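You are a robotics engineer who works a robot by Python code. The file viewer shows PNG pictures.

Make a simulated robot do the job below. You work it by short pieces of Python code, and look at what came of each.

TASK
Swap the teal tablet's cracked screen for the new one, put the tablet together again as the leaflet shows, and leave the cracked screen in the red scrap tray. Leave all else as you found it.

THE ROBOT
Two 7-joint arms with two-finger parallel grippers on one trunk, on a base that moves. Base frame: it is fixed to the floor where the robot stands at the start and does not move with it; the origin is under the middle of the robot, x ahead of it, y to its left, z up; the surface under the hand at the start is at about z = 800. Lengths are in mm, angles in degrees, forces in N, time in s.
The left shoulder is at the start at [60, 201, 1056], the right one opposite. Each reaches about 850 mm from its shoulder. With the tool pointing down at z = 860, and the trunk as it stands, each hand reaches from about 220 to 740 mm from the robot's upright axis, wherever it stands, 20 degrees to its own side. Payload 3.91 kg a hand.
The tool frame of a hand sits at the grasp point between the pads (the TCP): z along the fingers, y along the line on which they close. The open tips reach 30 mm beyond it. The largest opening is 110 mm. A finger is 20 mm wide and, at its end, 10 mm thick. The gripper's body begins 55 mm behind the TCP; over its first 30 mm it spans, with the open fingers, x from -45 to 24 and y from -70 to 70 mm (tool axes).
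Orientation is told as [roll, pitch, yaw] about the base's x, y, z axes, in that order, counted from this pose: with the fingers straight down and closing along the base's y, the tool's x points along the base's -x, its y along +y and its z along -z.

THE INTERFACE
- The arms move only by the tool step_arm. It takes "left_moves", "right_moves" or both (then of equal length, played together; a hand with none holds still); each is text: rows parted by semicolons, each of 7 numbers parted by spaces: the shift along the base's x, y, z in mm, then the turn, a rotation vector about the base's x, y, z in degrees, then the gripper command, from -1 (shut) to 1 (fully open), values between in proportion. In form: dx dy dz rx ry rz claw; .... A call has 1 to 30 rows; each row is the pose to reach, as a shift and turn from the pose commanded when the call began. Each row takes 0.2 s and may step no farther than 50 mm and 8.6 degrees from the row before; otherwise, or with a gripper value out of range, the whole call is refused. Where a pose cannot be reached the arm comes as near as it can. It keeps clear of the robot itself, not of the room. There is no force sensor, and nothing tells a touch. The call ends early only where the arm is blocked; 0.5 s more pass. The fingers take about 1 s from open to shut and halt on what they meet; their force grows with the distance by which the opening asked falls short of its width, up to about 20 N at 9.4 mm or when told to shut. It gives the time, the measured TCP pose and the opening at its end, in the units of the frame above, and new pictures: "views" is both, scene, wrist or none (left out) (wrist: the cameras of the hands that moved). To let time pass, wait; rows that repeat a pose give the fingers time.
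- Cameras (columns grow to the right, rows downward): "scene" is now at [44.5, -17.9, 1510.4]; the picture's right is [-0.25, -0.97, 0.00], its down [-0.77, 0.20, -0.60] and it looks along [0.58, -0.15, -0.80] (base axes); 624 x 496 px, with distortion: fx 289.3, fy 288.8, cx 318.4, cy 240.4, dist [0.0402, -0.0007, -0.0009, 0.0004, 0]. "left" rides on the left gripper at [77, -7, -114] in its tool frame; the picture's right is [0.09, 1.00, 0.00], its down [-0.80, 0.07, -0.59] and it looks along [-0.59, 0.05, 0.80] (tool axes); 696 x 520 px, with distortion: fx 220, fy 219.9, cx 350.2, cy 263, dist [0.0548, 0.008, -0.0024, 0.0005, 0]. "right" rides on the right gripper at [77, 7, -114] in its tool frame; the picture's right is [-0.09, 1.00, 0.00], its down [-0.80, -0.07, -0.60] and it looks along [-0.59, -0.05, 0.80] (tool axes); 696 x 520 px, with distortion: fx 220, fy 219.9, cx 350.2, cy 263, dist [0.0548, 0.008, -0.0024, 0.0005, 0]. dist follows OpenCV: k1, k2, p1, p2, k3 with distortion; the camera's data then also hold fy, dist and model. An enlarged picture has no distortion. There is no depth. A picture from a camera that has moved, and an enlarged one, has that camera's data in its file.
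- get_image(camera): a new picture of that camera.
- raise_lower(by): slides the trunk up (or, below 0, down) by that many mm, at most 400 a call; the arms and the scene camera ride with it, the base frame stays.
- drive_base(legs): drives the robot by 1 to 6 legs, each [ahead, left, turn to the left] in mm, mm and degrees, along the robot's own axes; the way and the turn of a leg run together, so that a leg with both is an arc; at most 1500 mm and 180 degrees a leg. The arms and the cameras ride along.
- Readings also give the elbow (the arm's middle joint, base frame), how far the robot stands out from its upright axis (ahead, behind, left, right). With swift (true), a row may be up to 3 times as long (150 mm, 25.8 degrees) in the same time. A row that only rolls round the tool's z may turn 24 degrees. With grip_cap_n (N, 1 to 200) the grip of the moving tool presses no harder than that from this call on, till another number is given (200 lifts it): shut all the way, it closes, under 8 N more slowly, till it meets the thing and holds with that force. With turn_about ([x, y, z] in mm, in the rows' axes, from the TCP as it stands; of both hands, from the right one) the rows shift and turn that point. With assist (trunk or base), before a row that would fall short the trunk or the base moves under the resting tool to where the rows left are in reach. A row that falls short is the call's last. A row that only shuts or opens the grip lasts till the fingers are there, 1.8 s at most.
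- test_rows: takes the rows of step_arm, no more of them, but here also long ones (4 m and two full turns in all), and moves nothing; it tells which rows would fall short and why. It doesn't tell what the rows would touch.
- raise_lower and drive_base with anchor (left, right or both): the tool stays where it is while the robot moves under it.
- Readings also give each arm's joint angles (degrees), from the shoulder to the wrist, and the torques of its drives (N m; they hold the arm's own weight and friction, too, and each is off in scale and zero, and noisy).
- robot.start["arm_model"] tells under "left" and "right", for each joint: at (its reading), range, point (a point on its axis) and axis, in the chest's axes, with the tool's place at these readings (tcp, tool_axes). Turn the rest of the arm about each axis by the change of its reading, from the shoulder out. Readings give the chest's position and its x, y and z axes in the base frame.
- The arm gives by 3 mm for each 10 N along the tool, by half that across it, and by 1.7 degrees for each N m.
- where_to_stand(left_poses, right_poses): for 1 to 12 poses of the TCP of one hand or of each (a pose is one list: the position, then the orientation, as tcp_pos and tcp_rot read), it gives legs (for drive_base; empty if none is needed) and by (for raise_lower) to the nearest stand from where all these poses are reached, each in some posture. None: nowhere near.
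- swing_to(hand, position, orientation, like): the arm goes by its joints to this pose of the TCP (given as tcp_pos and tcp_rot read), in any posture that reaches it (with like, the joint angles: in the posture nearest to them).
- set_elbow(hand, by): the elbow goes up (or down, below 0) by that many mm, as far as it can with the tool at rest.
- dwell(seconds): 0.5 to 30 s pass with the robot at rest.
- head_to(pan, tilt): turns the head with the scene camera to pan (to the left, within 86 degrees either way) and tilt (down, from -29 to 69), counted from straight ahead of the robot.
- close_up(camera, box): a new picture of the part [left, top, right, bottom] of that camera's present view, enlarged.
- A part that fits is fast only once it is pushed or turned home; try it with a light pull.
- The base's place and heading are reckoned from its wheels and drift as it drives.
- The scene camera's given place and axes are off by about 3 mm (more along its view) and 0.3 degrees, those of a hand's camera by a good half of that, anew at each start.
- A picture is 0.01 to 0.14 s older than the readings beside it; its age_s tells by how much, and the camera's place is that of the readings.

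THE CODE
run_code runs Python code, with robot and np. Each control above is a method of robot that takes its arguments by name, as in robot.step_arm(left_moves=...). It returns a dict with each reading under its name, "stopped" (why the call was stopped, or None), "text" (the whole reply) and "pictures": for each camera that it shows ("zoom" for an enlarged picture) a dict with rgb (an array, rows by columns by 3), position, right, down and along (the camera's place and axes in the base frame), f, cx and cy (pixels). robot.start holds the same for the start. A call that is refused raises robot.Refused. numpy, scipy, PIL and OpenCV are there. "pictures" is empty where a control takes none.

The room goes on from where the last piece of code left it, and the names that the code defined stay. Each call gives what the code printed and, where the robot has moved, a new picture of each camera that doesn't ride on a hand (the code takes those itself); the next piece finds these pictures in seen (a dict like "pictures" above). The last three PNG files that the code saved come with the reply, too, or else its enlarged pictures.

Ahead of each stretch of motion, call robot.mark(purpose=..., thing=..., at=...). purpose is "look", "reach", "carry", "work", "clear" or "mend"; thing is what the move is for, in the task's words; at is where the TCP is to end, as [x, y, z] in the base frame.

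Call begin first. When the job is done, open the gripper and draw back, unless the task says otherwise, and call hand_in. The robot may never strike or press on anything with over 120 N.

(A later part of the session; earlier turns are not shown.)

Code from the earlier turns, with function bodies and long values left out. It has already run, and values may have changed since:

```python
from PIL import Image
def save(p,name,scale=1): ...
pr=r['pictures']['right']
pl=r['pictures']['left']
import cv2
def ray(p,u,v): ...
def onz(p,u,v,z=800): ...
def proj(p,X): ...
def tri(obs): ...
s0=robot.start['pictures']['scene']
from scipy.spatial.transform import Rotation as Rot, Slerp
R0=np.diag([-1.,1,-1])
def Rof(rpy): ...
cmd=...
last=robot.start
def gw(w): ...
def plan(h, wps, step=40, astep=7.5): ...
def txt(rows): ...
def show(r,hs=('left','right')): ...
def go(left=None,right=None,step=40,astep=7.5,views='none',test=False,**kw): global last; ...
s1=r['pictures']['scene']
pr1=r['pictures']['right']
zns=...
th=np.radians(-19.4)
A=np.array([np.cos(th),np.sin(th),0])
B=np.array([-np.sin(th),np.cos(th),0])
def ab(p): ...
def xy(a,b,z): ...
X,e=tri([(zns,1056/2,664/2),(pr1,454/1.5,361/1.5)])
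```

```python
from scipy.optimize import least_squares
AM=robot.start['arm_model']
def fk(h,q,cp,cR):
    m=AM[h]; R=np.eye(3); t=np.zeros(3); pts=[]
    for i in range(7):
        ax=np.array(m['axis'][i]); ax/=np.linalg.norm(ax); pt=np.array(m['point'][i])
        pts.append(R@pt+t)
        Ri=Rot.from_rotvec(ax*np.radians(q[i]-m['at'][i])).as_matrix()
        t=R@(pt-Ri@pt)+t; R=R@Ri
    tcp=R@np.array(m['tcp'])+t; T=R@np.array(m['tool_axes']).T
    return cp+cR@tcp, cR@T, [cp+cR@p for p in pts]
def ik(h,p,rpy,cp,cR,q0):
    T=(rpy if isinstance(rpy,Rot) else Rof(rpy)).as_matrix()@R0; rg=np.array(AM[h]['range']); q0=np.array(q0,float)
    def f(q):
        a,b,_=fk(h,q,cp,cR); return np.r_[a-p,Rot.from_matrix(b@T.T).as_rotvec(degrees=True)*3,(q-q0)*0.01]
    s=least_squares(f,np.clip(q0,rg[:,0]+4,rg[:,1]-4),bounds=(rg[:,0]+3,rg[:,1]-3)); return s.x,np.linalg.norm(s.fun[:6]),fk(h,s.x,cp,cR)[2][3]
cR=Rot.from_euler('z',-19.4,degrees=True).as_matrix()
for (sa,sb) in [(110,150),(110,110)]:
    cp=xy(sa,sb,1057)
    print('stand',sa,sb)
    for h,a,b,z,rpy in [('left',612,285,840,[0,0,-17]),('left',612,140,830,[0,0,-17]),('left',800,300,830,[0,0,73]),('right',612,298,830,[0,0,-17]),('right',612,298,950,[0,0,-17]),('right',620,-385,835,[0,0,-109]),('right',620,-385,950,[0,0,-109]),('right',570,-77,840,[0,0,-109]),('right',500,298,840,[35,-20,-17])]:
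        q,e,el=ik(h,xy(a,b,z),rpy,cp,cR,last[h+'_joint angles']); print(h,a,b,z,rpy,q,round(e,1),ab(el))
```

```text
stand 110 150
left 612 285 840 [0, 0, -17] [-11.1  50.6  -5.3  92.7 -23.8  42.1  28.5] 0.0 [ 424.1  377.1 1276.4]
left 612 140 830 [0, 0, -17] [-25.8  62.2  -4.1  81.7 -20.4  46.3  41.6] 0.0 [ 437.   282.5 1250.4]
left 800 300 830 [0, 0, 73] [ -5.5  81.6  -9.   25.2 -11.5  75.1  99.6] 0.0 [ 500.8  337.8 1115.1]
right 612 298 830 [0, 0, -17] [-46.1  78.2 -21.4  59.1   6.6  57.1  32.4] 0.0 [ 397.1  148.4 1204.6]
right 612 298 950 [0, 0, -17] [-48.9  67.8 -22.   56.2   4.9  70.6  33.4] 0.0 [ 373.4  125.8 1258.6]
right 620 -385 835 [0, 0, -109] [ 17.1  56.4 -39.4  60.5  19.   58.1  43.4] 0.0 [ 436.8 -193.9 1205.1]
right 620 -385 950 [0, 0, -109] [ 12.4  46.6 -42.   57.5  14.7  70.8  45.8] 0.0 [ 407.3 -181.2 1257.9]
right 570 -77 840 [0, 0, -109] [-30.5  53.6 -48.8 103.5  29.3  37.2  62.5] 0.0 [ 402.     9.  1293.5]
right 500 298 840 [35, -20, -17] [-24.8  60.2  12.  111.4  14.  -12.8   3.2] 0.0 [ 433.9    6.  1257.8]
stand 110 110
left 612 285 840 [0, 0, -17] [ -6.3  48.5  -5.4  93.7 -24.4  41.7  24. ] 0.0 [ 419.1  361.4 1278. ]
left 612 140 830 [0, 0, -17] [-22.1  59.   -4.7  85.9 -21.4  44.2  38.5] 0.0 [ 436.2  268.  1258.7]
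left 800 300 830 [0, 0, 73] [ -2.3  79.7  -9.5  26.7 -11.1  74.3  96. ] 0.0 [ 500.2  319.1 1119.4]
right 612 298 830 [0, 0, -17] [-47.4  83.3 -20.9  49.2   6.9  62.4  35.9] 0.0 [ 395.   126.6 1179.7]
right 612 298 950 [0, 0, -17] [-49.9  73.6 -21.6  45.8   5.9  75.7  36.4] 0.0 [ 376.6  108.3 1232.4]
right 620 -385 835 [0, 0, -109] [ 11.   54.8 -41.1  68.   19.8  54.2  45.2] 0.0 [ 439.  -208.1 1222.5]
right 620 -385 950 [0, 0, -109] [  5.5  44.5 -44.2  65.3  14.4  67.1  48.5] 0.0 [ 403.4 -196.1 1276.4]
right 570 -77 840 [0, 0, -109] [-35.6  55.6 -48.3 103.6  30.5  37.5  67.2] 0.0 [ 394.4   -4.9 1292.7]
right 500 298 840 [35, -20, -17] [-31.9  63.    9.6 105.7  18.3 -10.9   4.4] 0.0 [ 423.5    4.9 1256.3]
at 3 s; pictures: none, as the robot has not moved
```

```python
o,d=ray(s1,300,33); print('shelf at wall',ab(o+d*((895-o@A)/(d@A))))
t_=np.radians(-19.4); V=np.array([[np.sin(t_)/t_,-(1-np.cos(t_))/t_],[(1-np.cos(t_))/t_,np.sin(t_)/t_]])
leg=np.linalg.solve(V,xy(105,150,0)[:2]-[2.5,3.3]); print(leg)
robot.mark(purpose='reach',thing='teal tablet',at=[680,195,980])
r=robot.drive_base(legs=[[float(leg[0]),float(leg[1]),-19.4]]); last=r; print(r['text'])
def sync(r):
    for h in cmd: cmd[h]['p']=np.array(r[h+'_tcp_pos'],float); cmd[h]['R']=Rof(r[h+'_tcp_rot'])
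sync(r); s2=r['pictures']['scene']
```

```text
shelf at wall [ 895.   114.4 1232.1]
[127.5 127.1]
t: 5.0
left_tcp_pos: [678.6, 191.5, 980.2]
left_tcp_rot: [0.0, 0.1, -20.3]
left_width: 109.9
left_joint angles: [0.8, 24.4, -2.0, 97.1, -22.4, 59.7, 9.1]
left_joint torques: [-4.83, -12.05, 4.46, -5.23, 0.29, -0.05, 0.09]
left_elbow: [444.8, 325.7, 1346.6]
right_tcp_pos: [269.4, -494.3, 1000.7]
right_tcp_rot: [0.1, 0.3, -39.5]
right_width: 110.0
right_joint angles: [10.7, 12.1, -38.9, 95.6, -6.6, 60.2, -26.3]
right_joint torques: [-3.91, -8.91, 0.51, -4.76, -0.1, 0.21, -0.03]
right_elbow: [159.1, -246.8, 1362.9]
trunk travel left (down, up): [-500.0, 90.0]
robot x, y, heading: [145.8, 101.1, -20.3]
stands out: [514.0, 287.0, 372.0, 589.0]
chest position: [151.1, 102.2, 1055.8]
chest axes: [[0.938, -0.3467, -0.0018], [0.3467, 0.938, 0.0003], [0.0016, -0.0009, 1.0]]
head pan, tilt: [-14.5, 53.1]
at 5 s; pictures: scene
```

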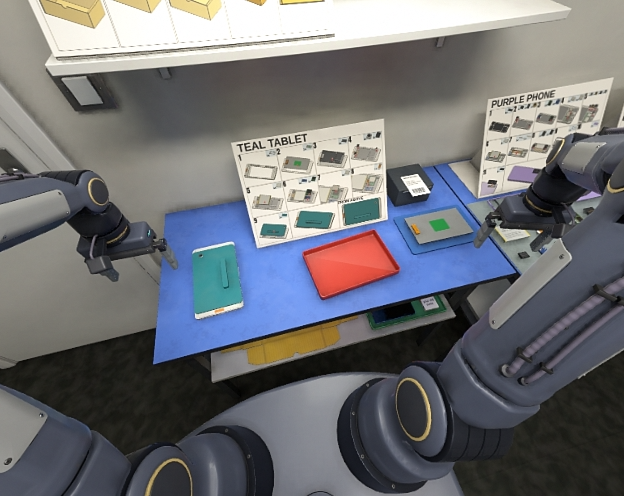

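```python
X,e=tri([(s1,141,14),(s2,46,66)]);print('wall shelf corner',ab(X),e)
def zoom(cam,box,name,scale=2):
    z=robot.close_up(camera=cam,box=[int(round(b)) for b in box])['pictures']['zoom']; save(z,name,scale); return z
zt=zoom('scene',[165,238,273,324],'z0.png')
pl2=robot.get_image(camera='left')['pictures']['left']; save(pl2,'l.png',1.5)
zn2=zoom('scene',[385,190,489,272],'z1.png')
```

```text
wall shelf corner [ 665.7  367.7 1324.1] [0.44, 0.44]
at 5 s; pictures: z0.png, l.png, z1.png
```

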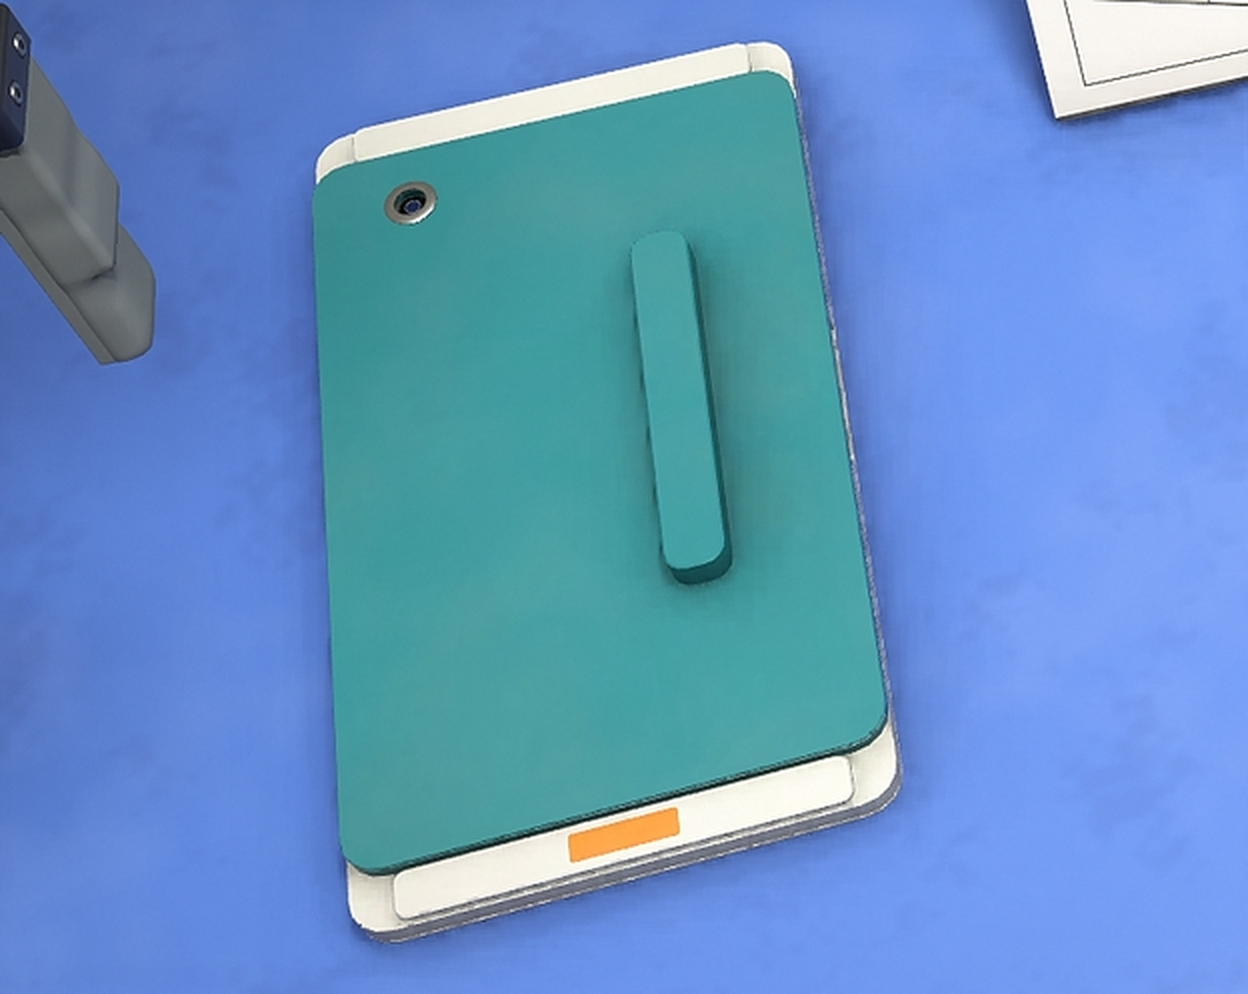

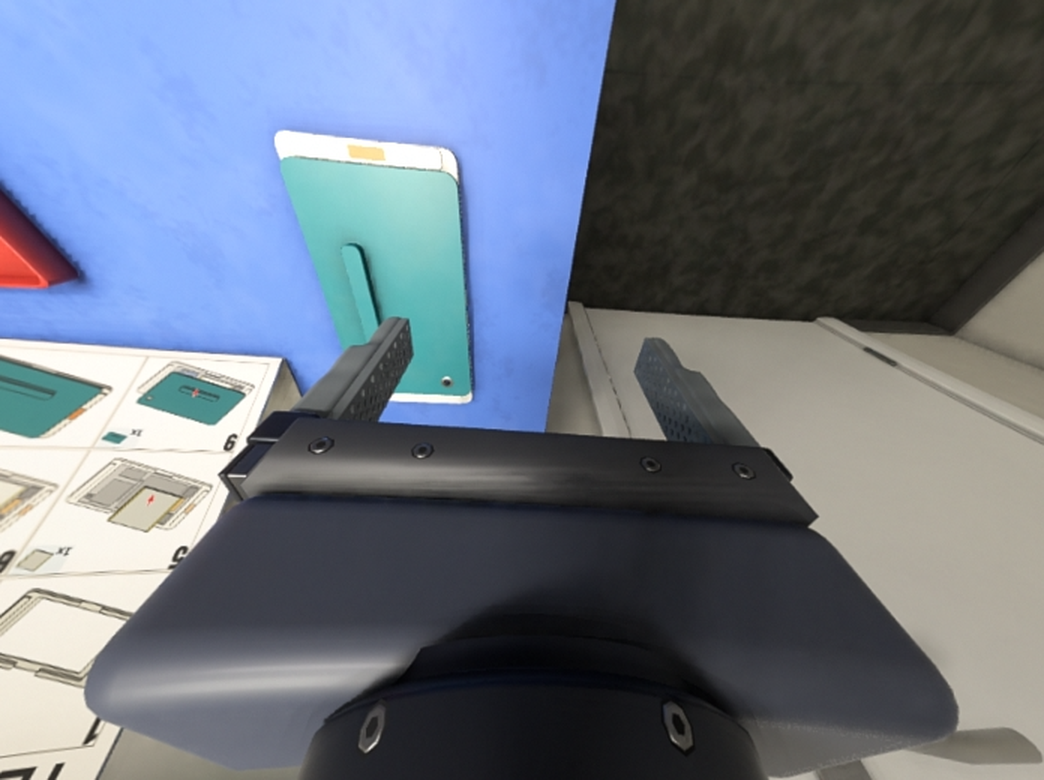

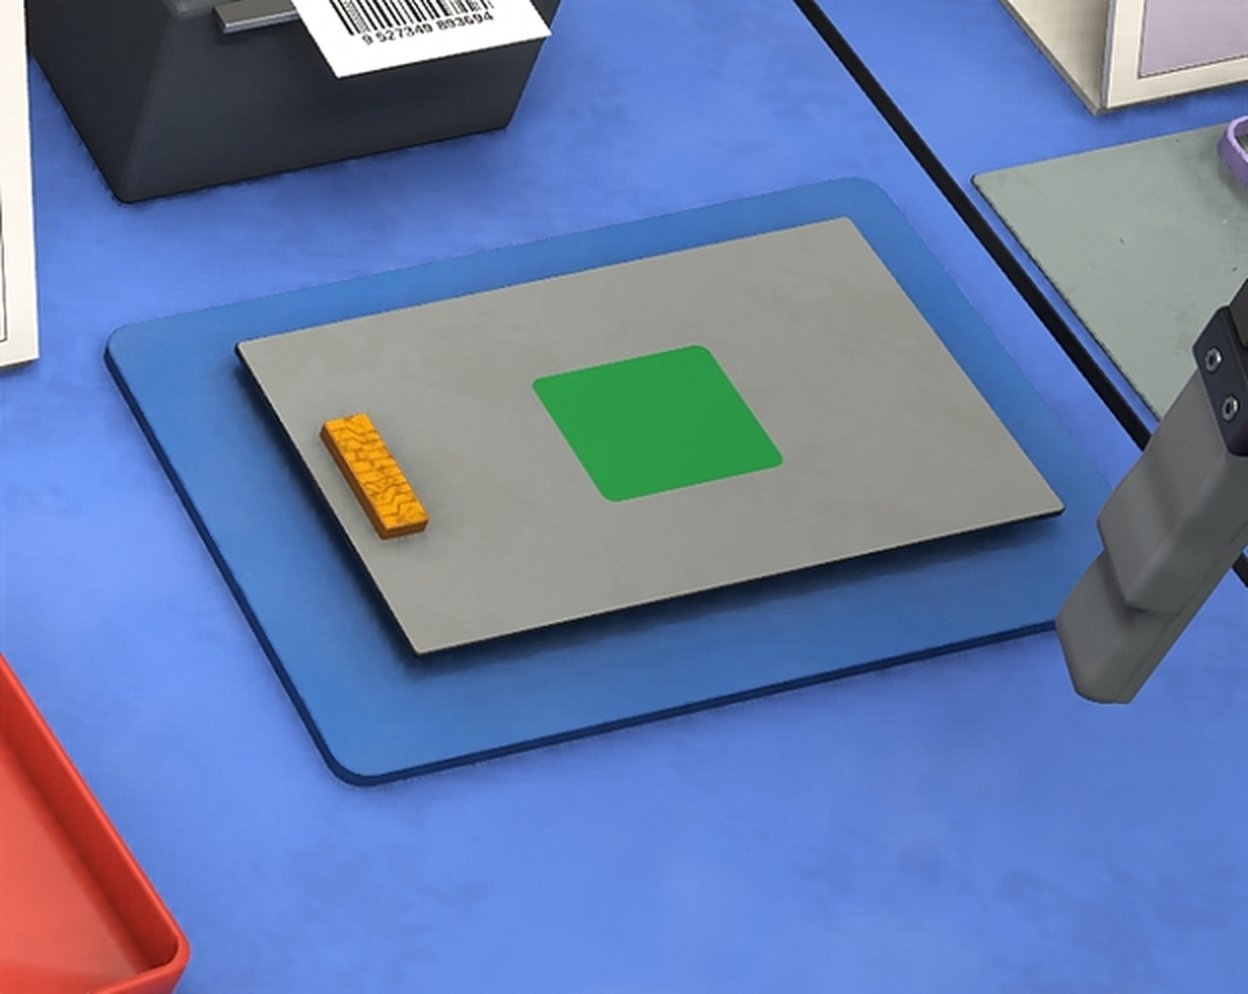

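```python
zl=zoom('left',[150,70,350,200],'z0.png')
zl2=zoom('left',[220,190,350,290],'z1.png')
print(zl['rgb'].shape,zl['f'],zl2['f'])
```

```text
(517, 696, 3) 804.5 1144.7
at 5 s; pictures: z0.png, z1.png
```

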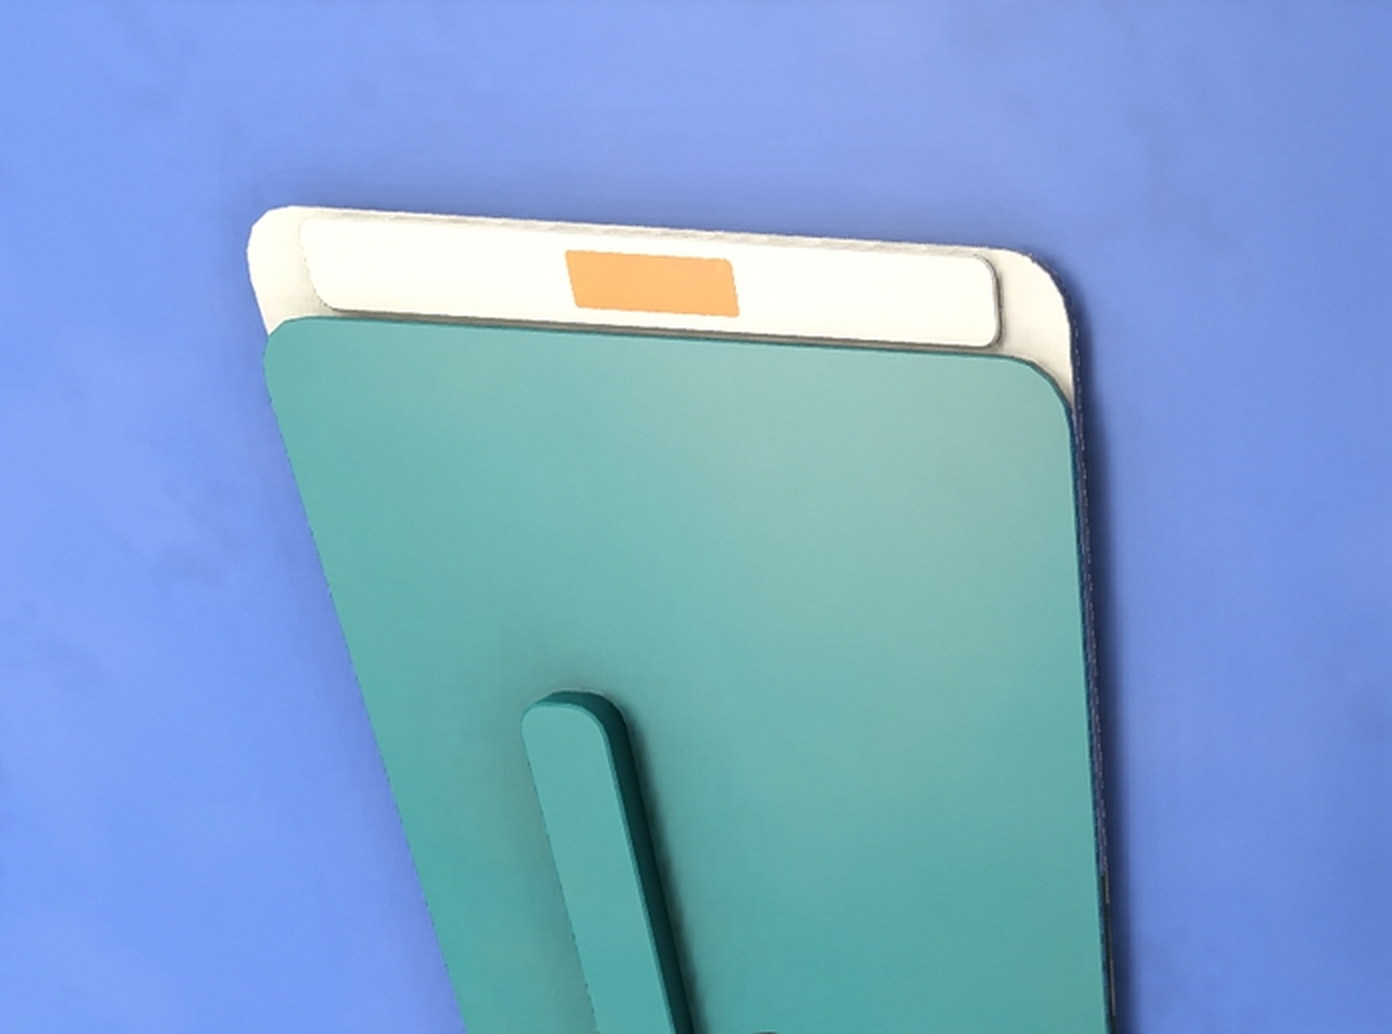

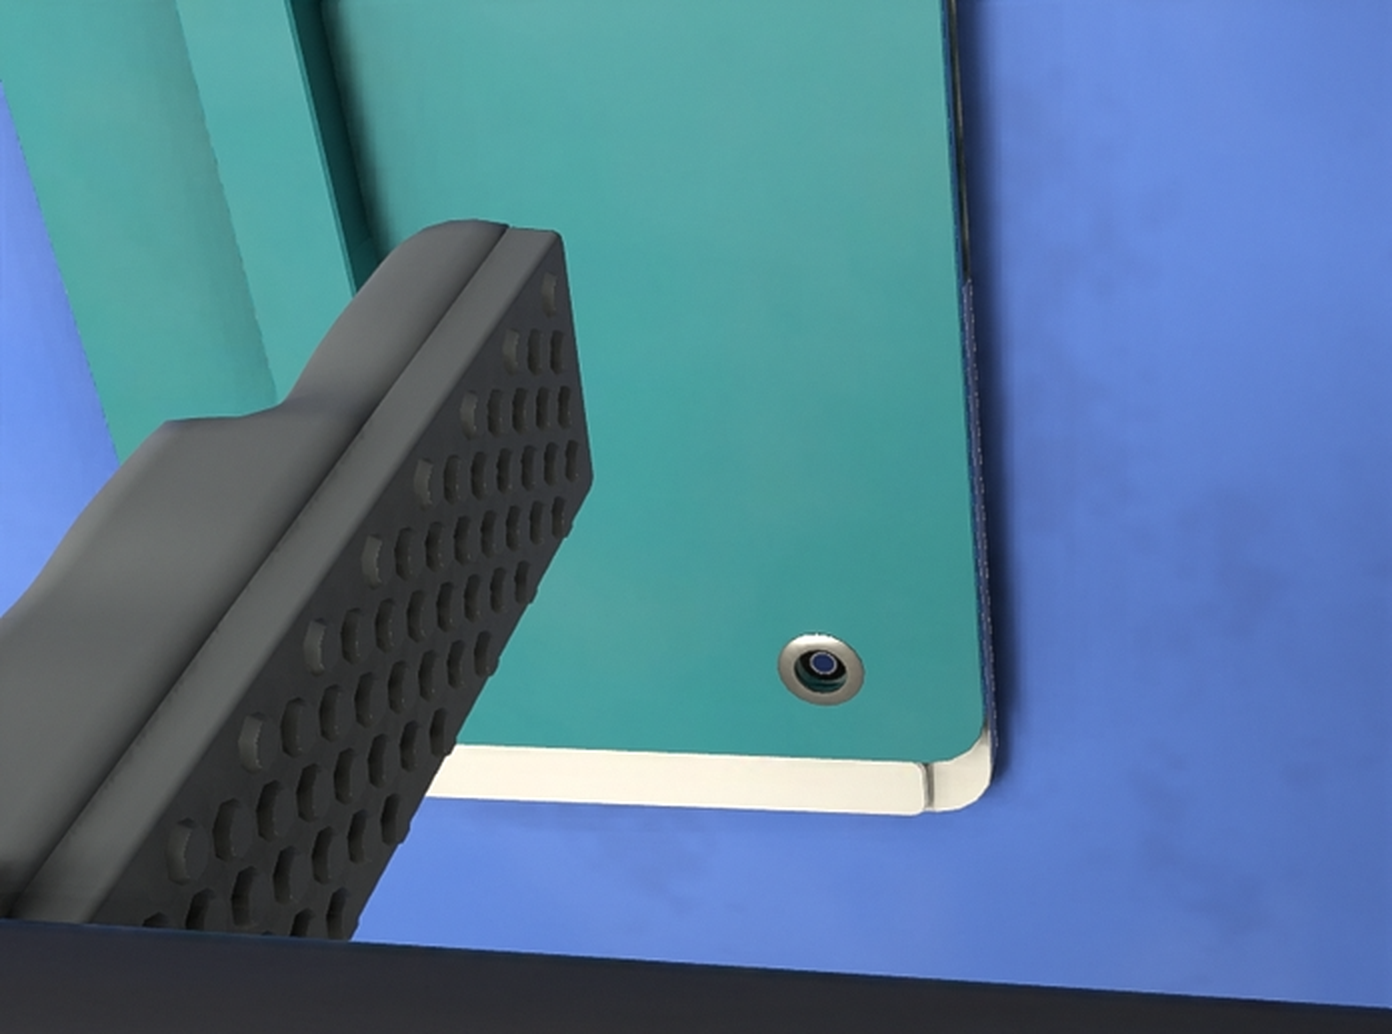

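```python
def T(*obs,s=2):
    X,e=tri([(p,(u+.5)/s-.5,(v+.5)/s-.5) for p,u,v in obs]); return X,e
for n,o in dict(or1=[(zt,568,834),(zl,739,317)],or2=[(zt,678,807),(zl,577,307)],or3=[(zt,680,834),(zl,565,250)],or4=[(zt,571,862),(zl,732,259)],ring=[(zt,411,203),(zl2,821,669)],ribend=[(zt,695,568),(zl,560,702)],ribbot=[(zt,703,582),(zl,580,691)]).items():
    X,e=T(*o); print(n,X,ab(X),e)
from PIL import ImageDraw
def ortho(p,c,yaw,z,w=280,h=170,res=0.25,grid=10,name=None):
    # picture: right = +u (heading yaw), up = +v
    U=np.array([np.cos(np.radians(yaw)),np.sin(np.radians(yaw)),0]);W=np.array([-U[1],U[0],0])
    us=np.arange(-w/2,w/2,res);vs=np.arange(h/2,-h/2,-res);uu,vv=np.meshgrid(us,vs)
    P=np.array([c[0],c[1],z])+uu[...,None]*U+vv[...,None]*W
    px=proj(p,P.reshape(-1,3)).reshape(uu.shape+(2,)).astype(np.float32)
    im=cv2.remap(p['rgb'],px[...,0],px[...,1],cv2.INTER_CUBIC)
    if name is None: return im
    I=Image.fromarray(im);d=ImageDraw.Draw(I,'RGBA')
    if grid:
        for u in np.arange(-(w//2//grid)*grid,w/2,grid):
            x=(u+w/2)/res;d.line([x,0,x,I.height],fill=(255,0,0,110 if u%50==0 else 35));d.text((x+2,2),str(int(u)),fill=(255,255,0))
        for v in np.arange(-(h//2//grid)*grid,h/2,grid):
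            y=(h/2-v)/res;d.line([0,y,I.width,y],fill=(255,0,0,110 if v%50==0 else 35));d.text((2,y+1),str(int(v)),fill=(255,255,0))
    I.save(name);return im
c0=(onz(zt,610/2,440/2,812)); print(c0)
ortho(zt,c0,-16.7,812,name='z0.png'); ortho(zl,c0,-16.7,812,name='z1.png');
```

```text
or1 [589.6 115.1 800.2] [517.9 304.4 800.2] [2.12, 2.12]
or2 [581.9  92.1 799.9] [518.3 280.1 799.9] [2.28, 2.28]
or3 [575.3  94.4 800.3] [511.3 280.1 800.3] [2.23, 2.23]
or4 [583.  117.3 799.8] [510.9 304.3 799.8] [1.9, 1.9]
ring [772.8  81.2 803.3] [702.  333.3 803.3] [2.93, 2.93]
ribend [629.4  64.1 810.9] [572.4 269.6 810.9] [2.59, 2.59]
ribbot [629.6  64.2 803.2] [572.5 269.7 803.2] [2.39, 2.39]
[669.5  68.4 812. ]
at 5 s; pictures: z0.png, z1.png
```

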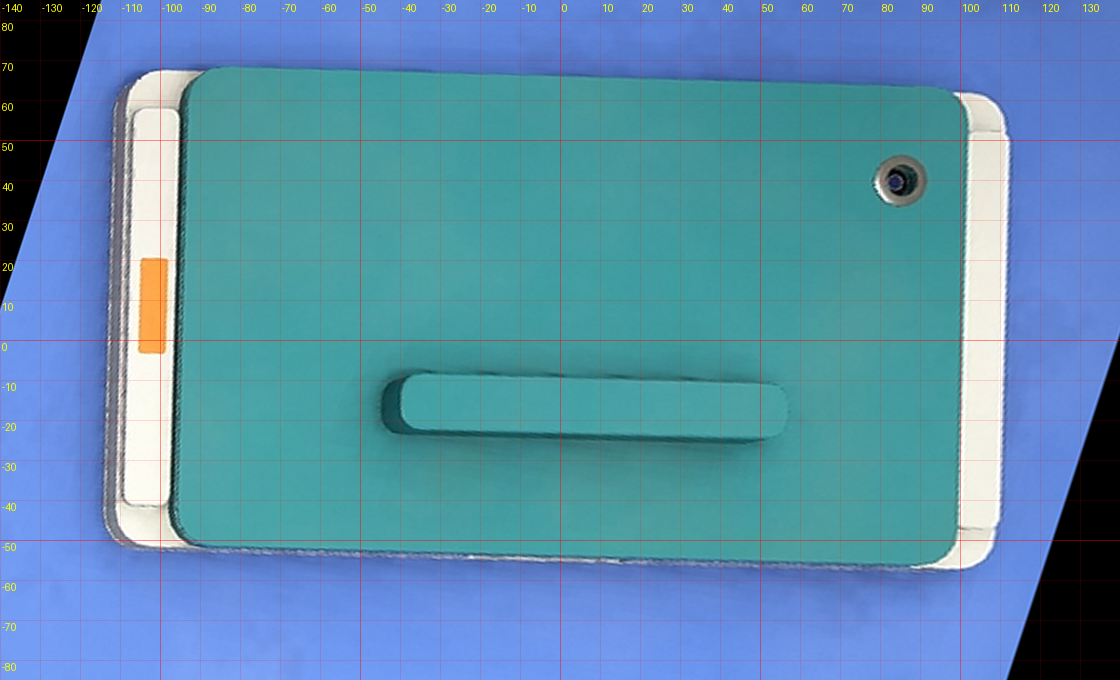

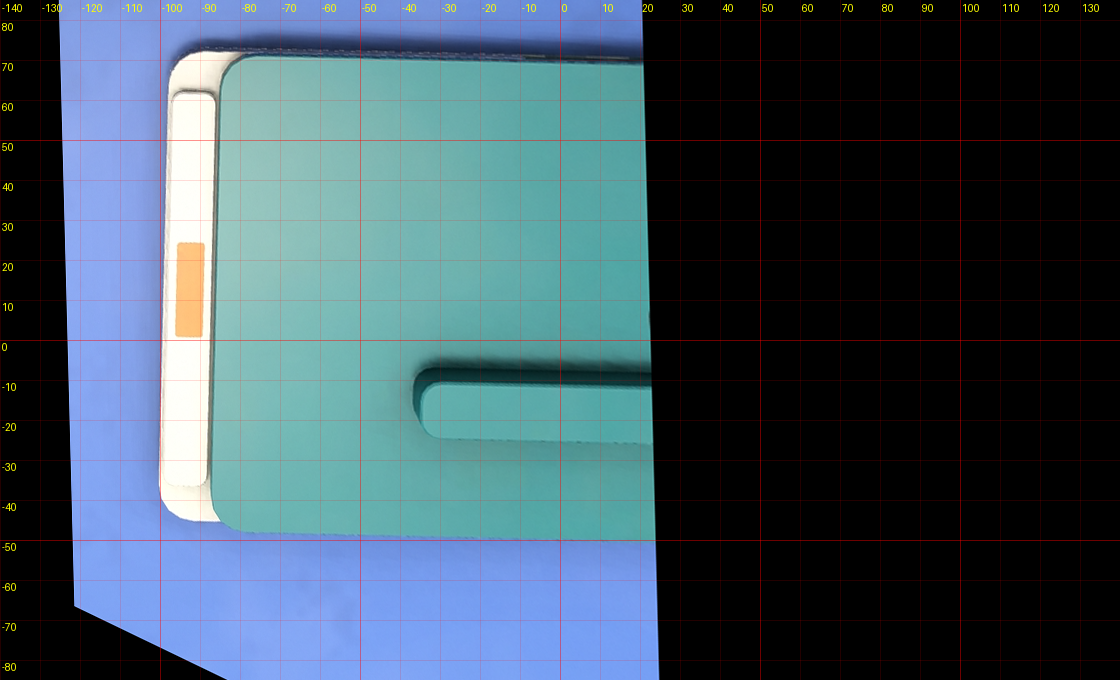

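```python
psi=-18.15; C=np.array([680.6,72.5,0])
def tb(u,v,z,C_=None,psi_=None):
    C_=C if C_ is None else C_; s=np.radians(psi if psi_ is None else psi_)
    return np.array([C_[0]+u*np.cos(s)-v*np.sin(s),C_[1]+u*np.sin(s)+v*np.cos(s),z])
def uv(X):
    s=np.radians(psi);d=np.array(X)-C; return np.array([d[0]*np.cos(s)+d[1]*np.sin(s),-d[0]*np.sin(s)+d[1]*np.cos(s),X[2]])
def tcp_for(pt,R,off):  # TCP position that puts tool-frame point off at pt
    return np.array(pt)-R.as_matrix()@R0@np.array(off,float)
RL=Rof([-32,0,psi])
Lpre=tcp_for(tb(-110,25,850),RL,[0,9,29]); Rpre=tb(0,-24.5,905)
print(Lpre,Rpre)
go(left=[(Lpre,RL,-1,16)],right=[(Rpre,[0,0,psi],gw(44),16)],step=48,test=True)
Lh=tcp_for(tb(-110,25,803),RL,[0,9,29])
go(left=[(Lpre,RL,-1,16),(Lh,None,None,3)],right=[(Rpre,[0,0,psi],gw(44),16),(tb(-20,-24.5,836),None,None,3)],step=48,test=True);
```

```text
[586.3 137.9 879.4] [673.   49.2 905. ]
every row is in reach
every row is in reach
at 5 s; pictures: scene
```

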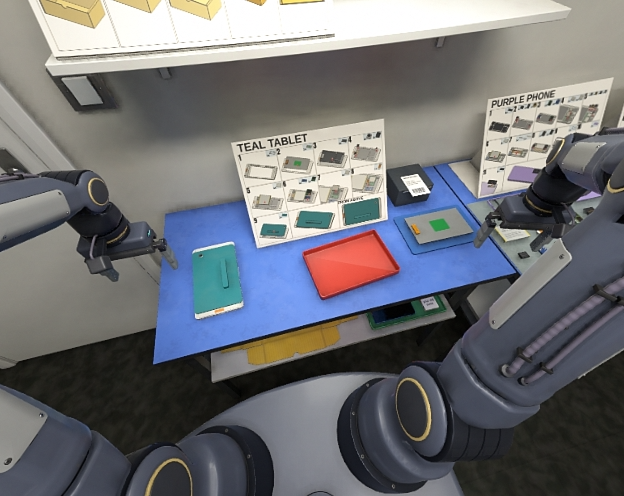

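```python
pr2=robot.get_image(camera='right')['pictures']['right']
pp=proj(pr2,[xy(620,-385,810)])[0]; print(pp)
zr_new=zoom('right',[pp[0]-85,pp[1]-60,pp[0]+85,pp[1]+60],'zrnew.png')
r_before=last
robot.mark(purpose='reach',thing="teal tablet's back cover",at=Rpre.tolist())
r=go(left=[(Lpre,RL,-1,16)],right=[(Rpre,[0,0,psi],gw(44),16)],step=48,views='both')
r3=r; s3=r['pictures']['scene']; pl3=r['pictures']['left']; pr3=r['pictures']['right']
save(pl3,'l.png',1.5); save(pr3,'r.png',1.5)
```

```text
[393.4 280.3]
left [586.4 139.2 880. ] [-32.   -0.1 -18. ] w 0.0 cmd [586.3 137.9 879.4] elb [481.1, 375.5, 1300.7] 
  j [25.3, 31.1, 13.3, 116.3, 8.7, 35.2, -18.9] tq [-4.15, -12.28, 4.97, -2.89, 0.63, 0.24, 0.11]
right [671.6  49.7 904.5] [ -0.1   0.1 -18.4] w 44.3 cmd [673.   49.2 905. ] elb [406.5, -49.1, 1245.1] 
  j [-41.3, 67.6, -10.3, 61.1, -7.2, 63.8, 38.2] tq [-6.72, -17.21, 0.69, -5.37, 0.03, 0.24, -0.04]
t 9.4 stopped None
at 9 s; pictures: scene, zrnew.png, l.png, r.png
```

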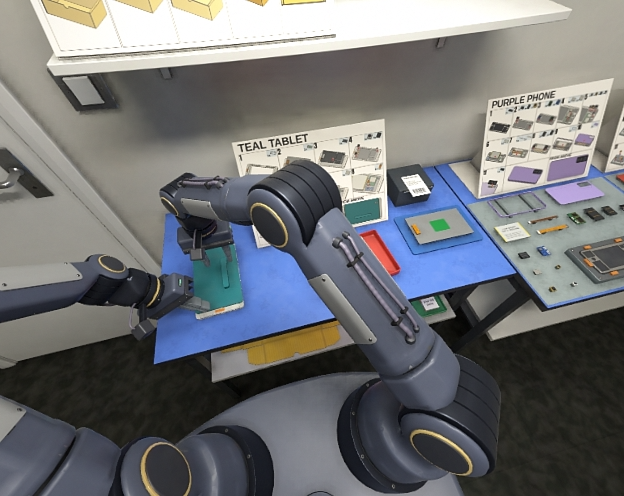

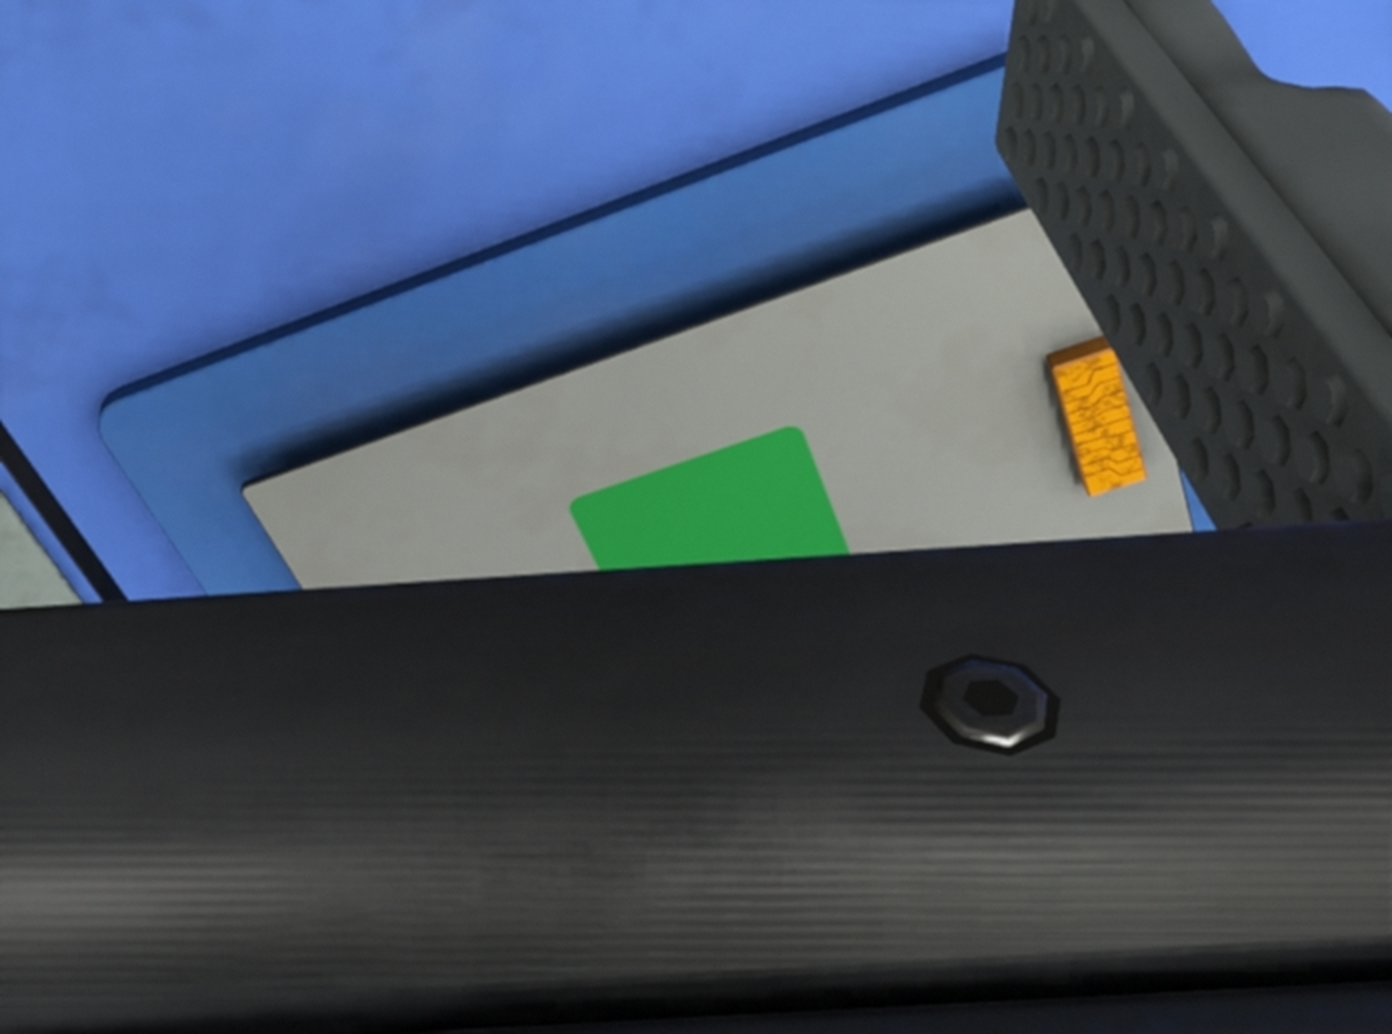

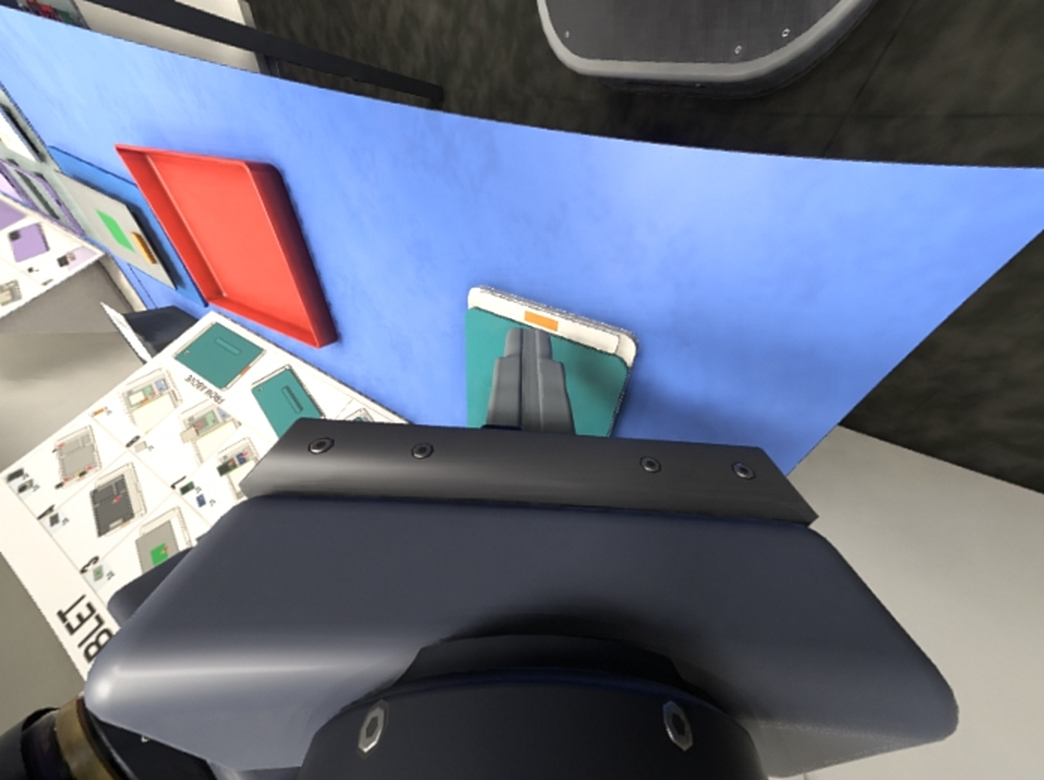

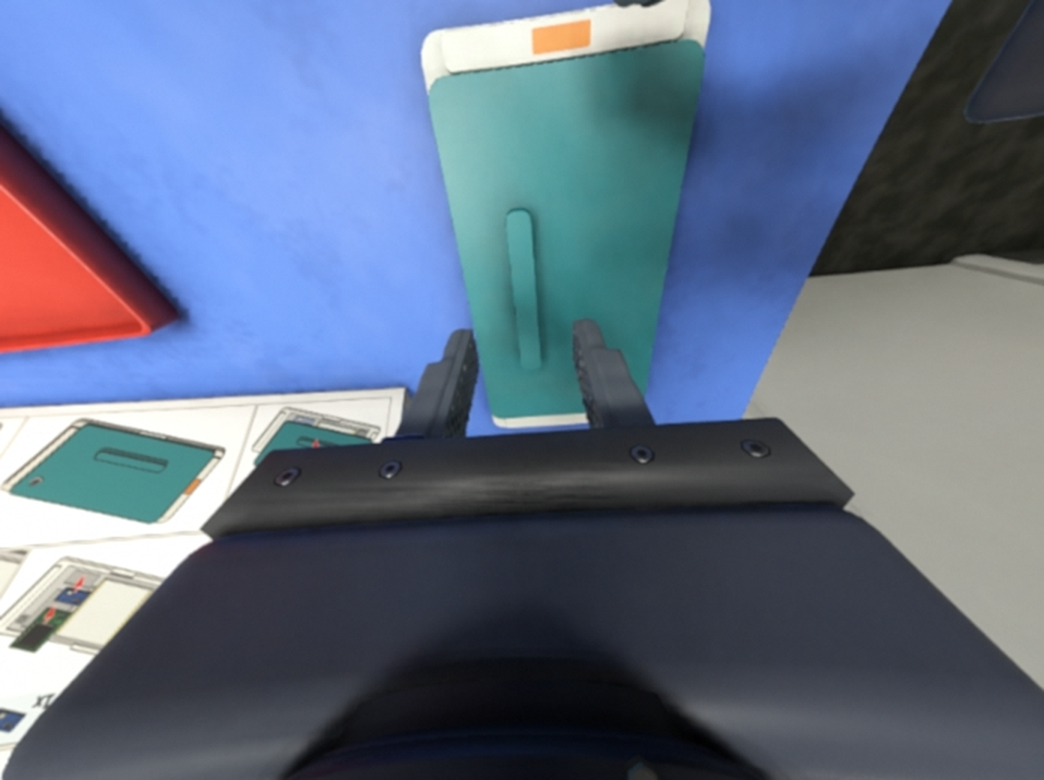

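```python
zl3=zoom('left',[300,178,436,280],'z0.png')
zr3=zoom('right',[270,0,490,164],'z1.png')
zr3b=zoom('right',[280,160,460,295],'z2.png')
def orange(p,near,rad=60):
    im=p['rgb'].astype(float); m=np.clip((im[...,0]-im[...,2]-35)/40,0,1)
    px=proj(p,[near])[0]; n,lab,st,cen=cv2.connectedComponentsWithStats((m>.5).astype(np.uint8))
    k=min([i for i in range(1,n) if st[i,4]>30],key=lambda i:np.linalg.norm(cen[i]-px))
    ys,xs=np.nonzero(lab==k); 
    # area-true centre on the plane
    P=np.array([onz(p,x,y,near[2]) for x,y in zip(xs[::3],ys[::3])]); 
    return cen[k]
O=tb(-103.5,0,802)
obs={n:(p,*orange(p,O)) for n,p in dict(zt=zt,zl=zl,zl3=zl3,zr3=zr3).items()}
import itertools
for k in (2,3):
  for c in itertools.combinations(obs,k):
    X,e=tri([obs[i] for i in c]); print(c,uv(X),e)
```

```text
('zt', 'zl') [-103.4    0.1  800.6] [2.22, 2.22]
('zt', 'zl3') [-104.6    0.4  806. ] [3.16, 3.16]
('zt', 'zr3') [-107.6    0.3  804.9] [0.11, 0.11]
('zl', 'zl3') [-102.1    1.1  808.2] [0.38, 0.38]
('zl', 'zr3') [-104.5    0.8  809.4] [2.59, 2.59]
('zl3', 'zr3') [-105.2    1.   811.8] [1.92, 1.92]
('zt', 'zl', 'zl3') [-103.     0.   804.1] [3.78, 1.18, 2.71]
('zt', 'zl', 'zr3') [-105.4    0.3  804. ] [1.56, 3.59, 2.22]
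('zt', 'zl3', 'zr3') [-106.1    0.4  808. ] [2.81, 3.7, 1.06]
('zl', 'zl3', 'zr3') [-104.     1.2  810.6] [2.16, 0.92, 3.05]
at 9 s; pictures: z0.png, z1.png, z2.png
```

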